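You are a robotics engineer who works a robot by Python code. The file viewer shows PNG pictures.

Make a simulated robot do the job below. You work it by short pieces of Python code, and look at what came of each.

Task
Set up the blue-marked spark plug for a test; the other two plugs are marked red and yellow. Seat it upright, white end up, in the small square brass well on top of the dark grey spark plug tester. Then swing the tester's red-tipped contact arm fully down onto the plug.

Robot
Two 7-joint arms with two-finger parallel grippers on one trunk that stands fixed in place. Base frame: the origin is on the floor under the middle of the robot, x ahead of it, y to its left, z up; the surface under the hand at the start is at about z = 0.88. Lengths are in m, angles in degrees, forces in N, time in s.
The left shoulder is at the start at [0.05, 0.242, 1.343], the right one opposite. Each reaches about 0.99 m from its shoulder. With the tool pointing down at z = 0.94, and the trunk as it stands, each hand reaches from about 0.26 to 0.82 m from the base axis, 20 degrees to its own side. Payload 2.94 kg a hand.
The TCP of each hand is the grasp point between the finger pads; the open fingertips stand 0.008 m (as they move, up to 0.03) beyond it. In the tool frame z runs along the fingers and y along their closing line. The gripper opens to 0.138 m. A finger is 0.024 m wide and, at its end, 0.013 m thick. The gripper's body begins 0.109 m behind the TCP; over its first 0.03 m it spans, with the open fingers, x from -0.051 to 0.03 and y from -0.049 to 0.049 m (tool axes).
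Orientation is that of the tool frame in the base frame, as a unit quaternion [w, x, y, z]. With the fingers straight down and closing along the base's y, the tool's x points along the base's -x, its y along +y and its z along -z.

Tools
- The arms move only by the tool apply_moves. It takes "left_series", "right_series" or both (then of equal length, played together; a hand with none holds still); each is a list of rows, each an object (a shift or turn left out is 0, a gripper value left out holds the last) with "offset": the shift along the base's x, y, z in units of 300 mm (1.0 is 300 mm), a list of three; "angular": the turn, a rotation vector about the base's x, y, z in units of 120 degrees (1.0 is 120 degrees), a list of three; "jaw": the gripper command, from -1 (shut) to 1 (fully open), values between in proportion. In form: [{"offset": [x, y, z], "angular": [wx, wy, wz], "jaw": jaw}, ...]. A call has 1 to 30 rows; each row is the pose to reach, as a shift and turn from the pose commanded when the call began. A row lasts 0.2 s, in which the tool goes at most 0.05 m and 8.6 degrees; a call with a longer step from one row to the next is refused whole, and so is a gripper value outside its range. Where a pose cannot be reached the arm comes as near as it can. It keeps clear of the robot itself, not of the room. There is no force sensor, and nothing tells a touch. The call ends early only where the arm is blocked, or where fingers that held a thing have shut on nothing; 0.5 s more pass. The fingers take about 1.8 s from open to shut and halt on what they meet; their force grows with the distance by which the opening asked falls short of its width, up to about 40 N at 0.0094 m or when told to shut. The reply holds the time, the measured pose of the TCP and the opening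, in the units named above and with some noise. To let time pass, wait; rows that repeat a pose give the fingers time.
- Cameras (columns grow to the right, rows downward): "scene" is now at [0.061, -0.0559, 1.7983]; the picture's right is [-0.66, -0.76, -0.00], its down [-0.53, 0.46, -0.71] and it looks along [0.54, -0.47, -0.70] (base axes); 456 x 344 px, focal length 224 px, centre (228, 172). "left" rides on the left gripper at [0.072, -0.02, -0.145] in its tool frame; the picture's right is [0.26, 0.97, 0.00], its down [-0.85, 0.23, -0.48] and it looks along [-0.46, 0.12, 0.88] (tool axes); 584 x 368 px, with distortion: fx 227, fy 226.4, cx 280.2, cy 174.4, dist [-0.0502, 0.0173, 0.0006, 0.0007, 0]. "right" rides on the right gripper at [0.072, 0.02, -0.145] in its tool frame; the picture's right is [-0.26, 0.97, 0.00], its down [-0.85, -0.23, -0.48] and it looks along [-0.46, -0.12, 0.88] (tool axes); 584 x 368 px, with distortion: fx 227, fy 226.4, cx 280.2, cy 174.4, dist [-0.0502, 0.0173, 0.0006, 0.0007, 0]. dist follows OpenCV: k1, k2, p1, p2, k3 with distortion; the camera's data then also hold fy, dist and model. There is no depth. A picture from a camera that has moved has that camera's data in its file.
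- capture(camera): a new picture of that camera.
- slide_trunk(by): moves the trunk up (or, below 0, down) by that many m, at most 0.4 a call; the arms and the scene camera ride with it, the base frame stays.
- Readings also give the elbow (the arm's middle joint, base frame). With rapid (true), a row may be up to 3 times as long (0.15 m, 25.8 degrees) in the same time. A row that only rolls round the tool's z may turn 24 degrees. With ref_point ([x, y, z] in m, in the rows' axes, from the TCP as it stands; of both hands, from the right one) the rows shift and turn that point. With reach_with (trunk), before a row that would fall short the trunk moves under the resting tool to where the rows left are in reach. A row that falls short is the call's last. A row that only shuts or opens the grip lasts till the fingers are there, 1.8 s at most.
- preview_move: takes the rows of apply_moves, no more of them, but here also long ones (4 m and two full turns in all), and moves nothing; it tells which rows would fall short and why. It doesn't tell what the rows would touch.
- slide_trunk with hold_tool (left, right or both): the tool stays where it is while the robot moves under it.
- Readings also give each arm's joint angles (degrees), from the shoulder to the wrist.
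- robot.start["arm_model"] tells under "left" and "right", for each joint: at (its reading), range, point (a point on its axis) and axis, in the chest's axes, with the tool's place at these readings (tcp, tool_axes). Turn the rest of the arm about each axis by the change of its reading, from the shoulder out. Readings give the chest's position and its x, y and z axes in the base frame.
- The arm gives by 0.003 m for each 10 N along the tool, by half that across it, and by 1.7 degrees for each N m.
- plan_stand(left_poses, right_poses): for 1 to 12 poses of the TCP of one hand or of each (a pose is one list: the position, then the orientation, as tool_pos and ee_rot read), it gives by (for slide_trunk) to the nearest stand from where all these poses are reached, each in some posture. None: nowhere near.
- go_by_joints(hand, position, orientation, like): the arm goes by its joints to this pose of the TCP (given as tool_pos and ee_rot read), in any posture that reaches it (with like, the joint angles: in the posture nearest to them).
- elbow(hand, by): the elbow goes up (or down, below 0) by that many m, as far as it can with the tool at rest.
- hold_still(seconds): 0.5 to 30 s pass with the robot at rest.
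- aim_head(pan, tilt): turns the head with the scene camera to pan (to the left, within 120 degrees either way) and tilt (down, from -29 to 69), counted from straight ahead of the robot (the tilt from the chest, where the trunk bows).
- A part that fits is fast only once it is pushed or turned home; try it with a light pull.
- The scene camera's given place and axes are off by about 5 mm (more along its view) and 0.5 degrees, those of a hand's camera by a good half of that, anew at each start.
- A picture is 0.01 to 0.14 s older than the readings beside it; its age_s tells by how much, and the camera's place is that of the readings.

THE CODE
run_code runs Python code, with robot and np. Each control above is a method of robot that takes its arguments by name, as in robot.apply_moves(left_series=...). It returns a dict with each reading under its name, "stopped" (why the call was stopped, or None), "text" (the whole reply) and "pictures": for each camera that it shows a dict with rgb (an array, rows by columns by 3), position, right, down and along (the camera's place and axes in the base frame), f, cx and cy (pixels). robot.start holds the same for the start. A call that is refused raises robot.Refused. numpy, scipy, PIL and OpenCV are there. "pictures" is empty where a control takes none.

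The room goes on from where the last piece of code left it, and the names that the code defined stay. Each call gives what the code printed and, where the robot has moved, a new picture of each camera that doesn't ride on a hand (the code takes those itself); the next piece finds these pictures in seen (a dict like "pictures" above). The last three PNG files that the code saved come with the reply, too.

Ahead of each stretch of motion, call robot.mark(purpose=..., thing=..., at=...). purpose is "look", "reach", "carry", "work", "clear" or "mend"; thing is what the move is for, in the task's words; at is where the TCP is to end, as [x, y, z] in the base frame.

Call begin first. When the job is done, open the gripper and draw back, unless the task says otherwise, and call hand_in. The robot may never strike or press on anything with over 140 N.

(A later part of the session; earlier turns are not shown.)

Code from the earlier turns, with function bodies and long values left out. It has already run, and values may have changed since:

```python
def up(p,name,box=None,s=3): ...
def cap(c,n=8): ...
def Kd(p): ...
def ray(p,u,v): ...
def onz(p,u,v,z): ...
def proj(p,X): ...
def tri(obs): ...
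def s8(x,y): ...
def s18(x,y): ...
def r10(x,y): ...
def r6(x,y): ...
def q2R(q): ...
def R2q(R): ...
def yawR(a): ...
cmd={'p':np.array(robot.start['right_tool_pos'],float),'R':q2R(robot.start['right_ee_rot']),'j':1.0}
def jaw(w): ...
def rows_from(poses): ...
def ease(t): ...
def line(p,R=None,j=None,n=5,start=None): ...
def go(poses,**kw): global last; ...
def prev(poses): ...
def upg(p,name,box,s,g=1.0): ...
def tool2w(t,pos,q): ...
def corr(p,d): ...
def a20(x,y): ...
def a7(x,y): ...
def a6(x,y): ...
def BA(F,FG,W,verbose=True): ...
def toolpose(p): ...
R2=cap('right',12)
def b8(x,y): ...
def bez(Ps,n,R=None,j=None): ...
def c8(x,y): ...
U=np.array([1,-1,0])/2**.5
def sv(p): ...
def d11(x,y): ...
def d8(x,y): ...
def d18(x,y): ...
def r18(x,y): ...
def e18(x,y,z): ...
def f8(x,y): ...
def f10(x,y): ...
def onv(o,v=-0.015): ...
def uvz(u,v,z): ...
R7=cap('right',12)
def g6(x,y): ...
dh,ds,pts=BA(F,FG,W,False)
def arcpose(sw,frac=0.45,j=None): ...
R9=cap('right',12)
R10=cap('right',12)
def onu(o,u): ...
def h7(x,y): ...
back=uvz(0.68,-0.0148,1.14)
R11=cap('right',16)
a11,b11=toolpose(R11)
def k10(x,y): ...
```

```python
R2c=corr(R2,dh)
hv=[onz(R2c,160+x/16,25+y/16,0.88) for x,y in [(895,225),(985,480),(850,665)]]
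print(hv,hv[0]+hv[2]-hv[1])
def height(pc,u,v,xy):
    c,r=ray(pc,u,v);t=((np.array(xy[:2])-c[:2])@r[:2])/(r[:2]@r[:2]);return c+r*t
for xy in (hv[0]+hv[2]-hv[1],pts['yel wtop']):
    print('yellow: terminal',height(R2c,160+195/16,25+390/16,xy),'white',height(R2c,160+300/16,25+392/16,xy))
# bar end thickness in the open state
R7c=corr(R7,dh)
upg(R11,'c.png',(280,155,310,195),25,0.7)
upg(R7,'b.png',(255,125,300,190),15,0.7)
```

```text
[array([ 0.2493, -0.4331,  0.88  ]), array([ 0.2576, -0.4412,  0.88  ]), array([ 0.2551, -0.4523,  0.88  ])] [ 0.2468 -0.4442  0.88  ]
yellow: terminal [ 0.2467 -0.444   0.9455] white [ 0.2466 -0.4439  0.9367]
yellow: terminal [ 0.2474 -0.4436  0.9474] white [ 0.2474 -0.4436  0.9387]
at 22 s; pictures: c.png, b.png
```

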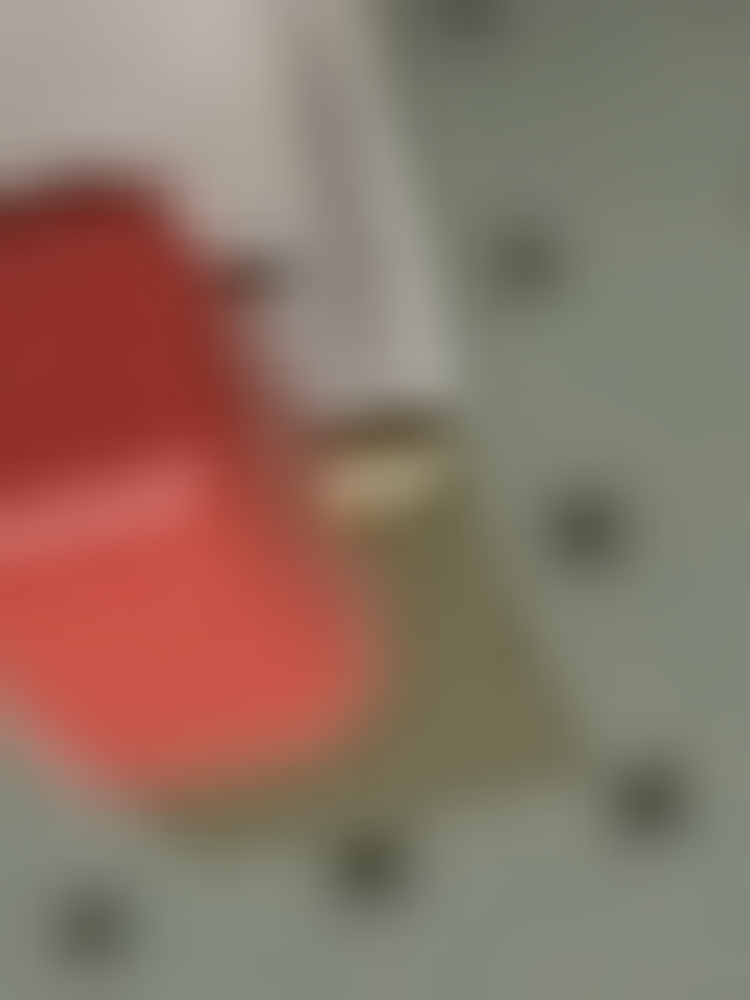

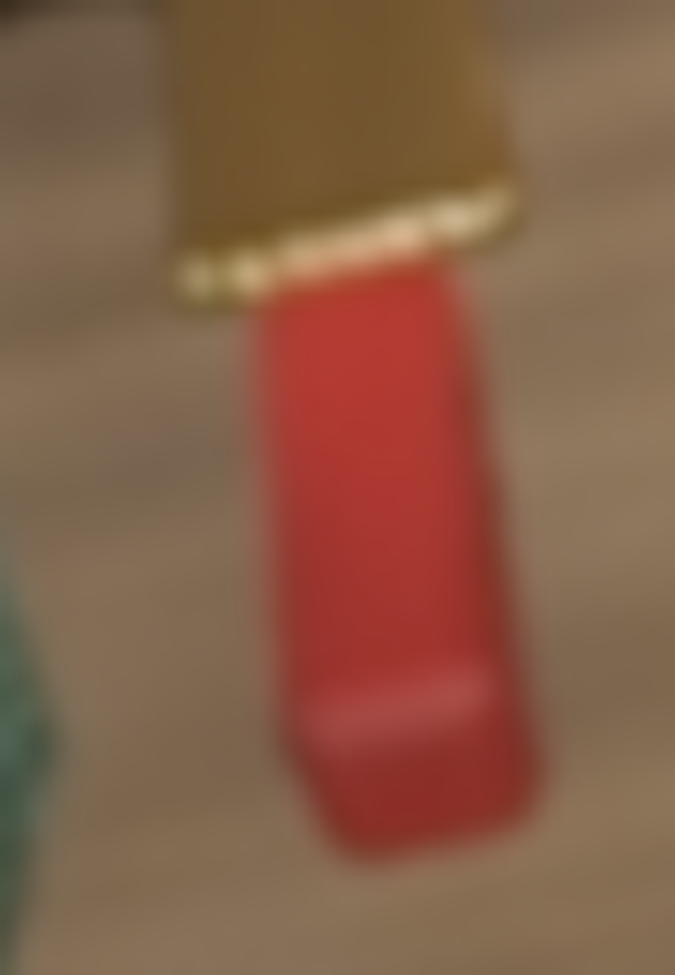

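```python
go(line(back,None,jaw(0.10),6))
R12=cap('right',12);R12['cam']='h'
upg(R12,'c.png',(220,30,330,160),8,0.7);up(R12,'a.png',None,2)
S12=cap('scene',8);up(S12,'b.png',None,3)
print(proj(corr(R12,dh),[uvz(0.717,-0.0145,1.013),uvz(0.824,-0.0145,1.008)]))
```

```text
stopped None t 24.1 pos [0.4693, -0.4913, 1.1402] err [-0.0011 -0.      0.0002] rot err [-0.2232 -0.0157 -0.0151] w 0.0999 [10.8, 76.2, -15.7, 143.7, 29.2, -105.2, 94.1] [0.0992, -0.6097, 1.2315]
[[263.3773  62.2879]
 [280.5289 110.2292]]
at 24 s; pictures: scene, c.png, a.png, b.png
```

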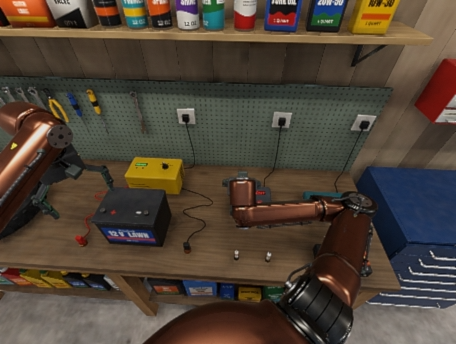

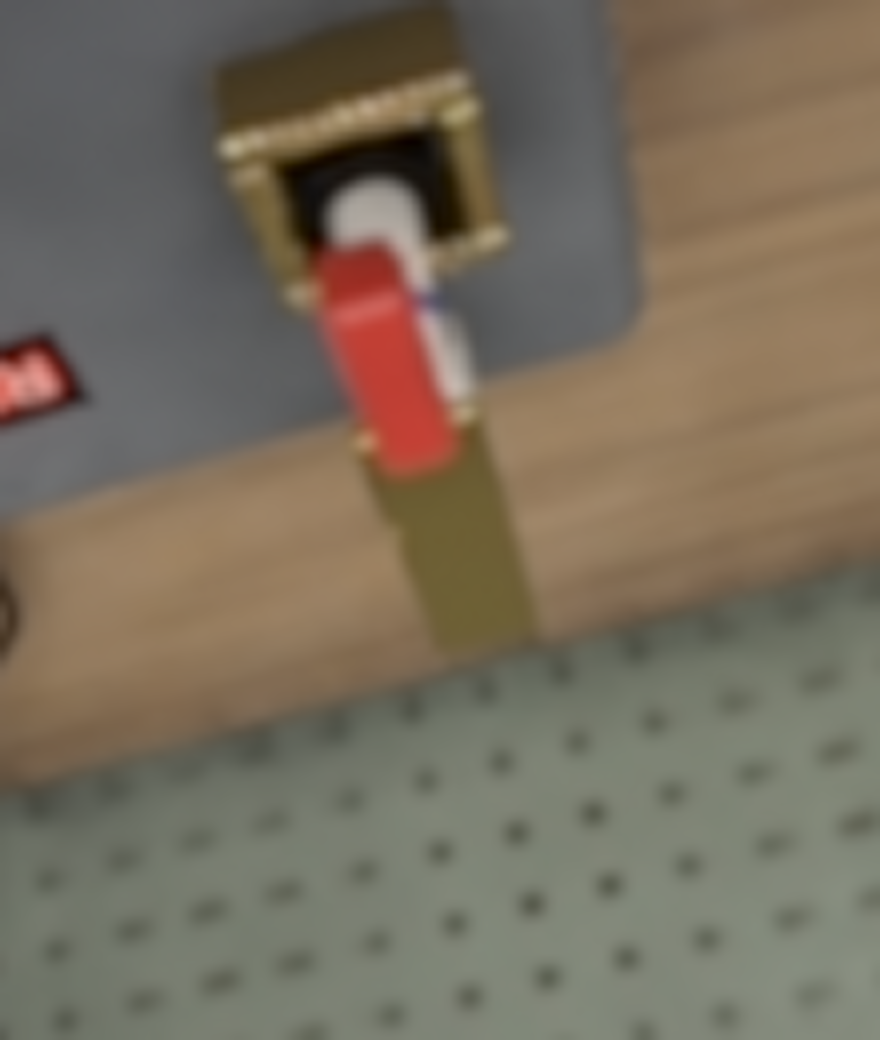

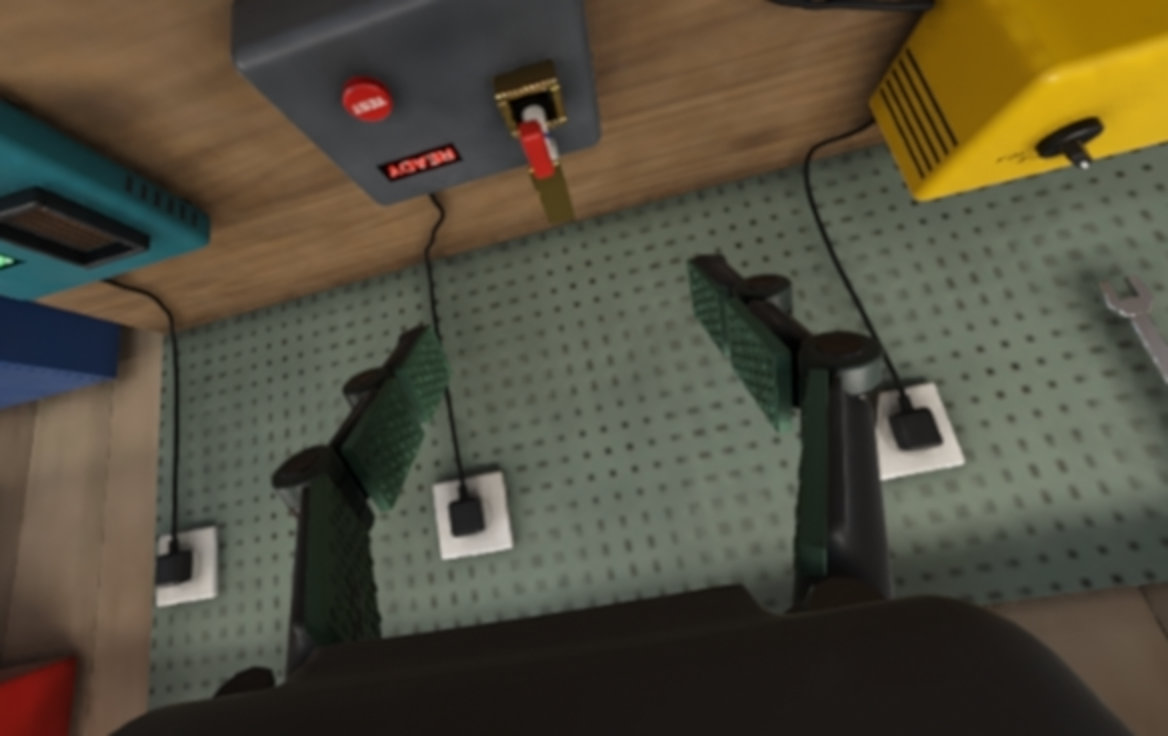

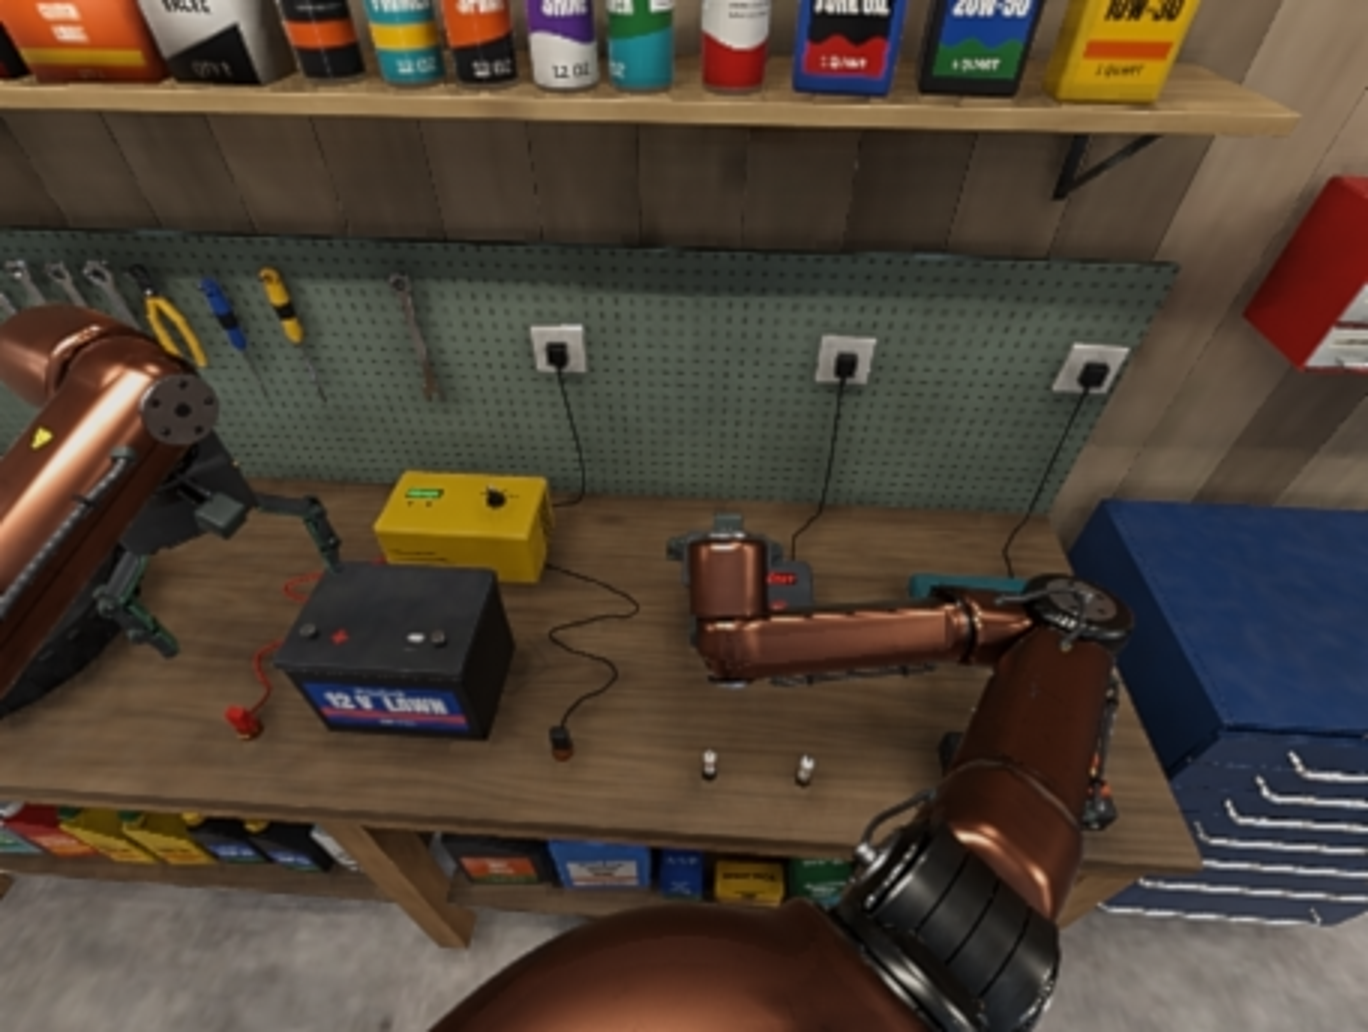

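Request:
hand_in()

```text
Handed in.
```

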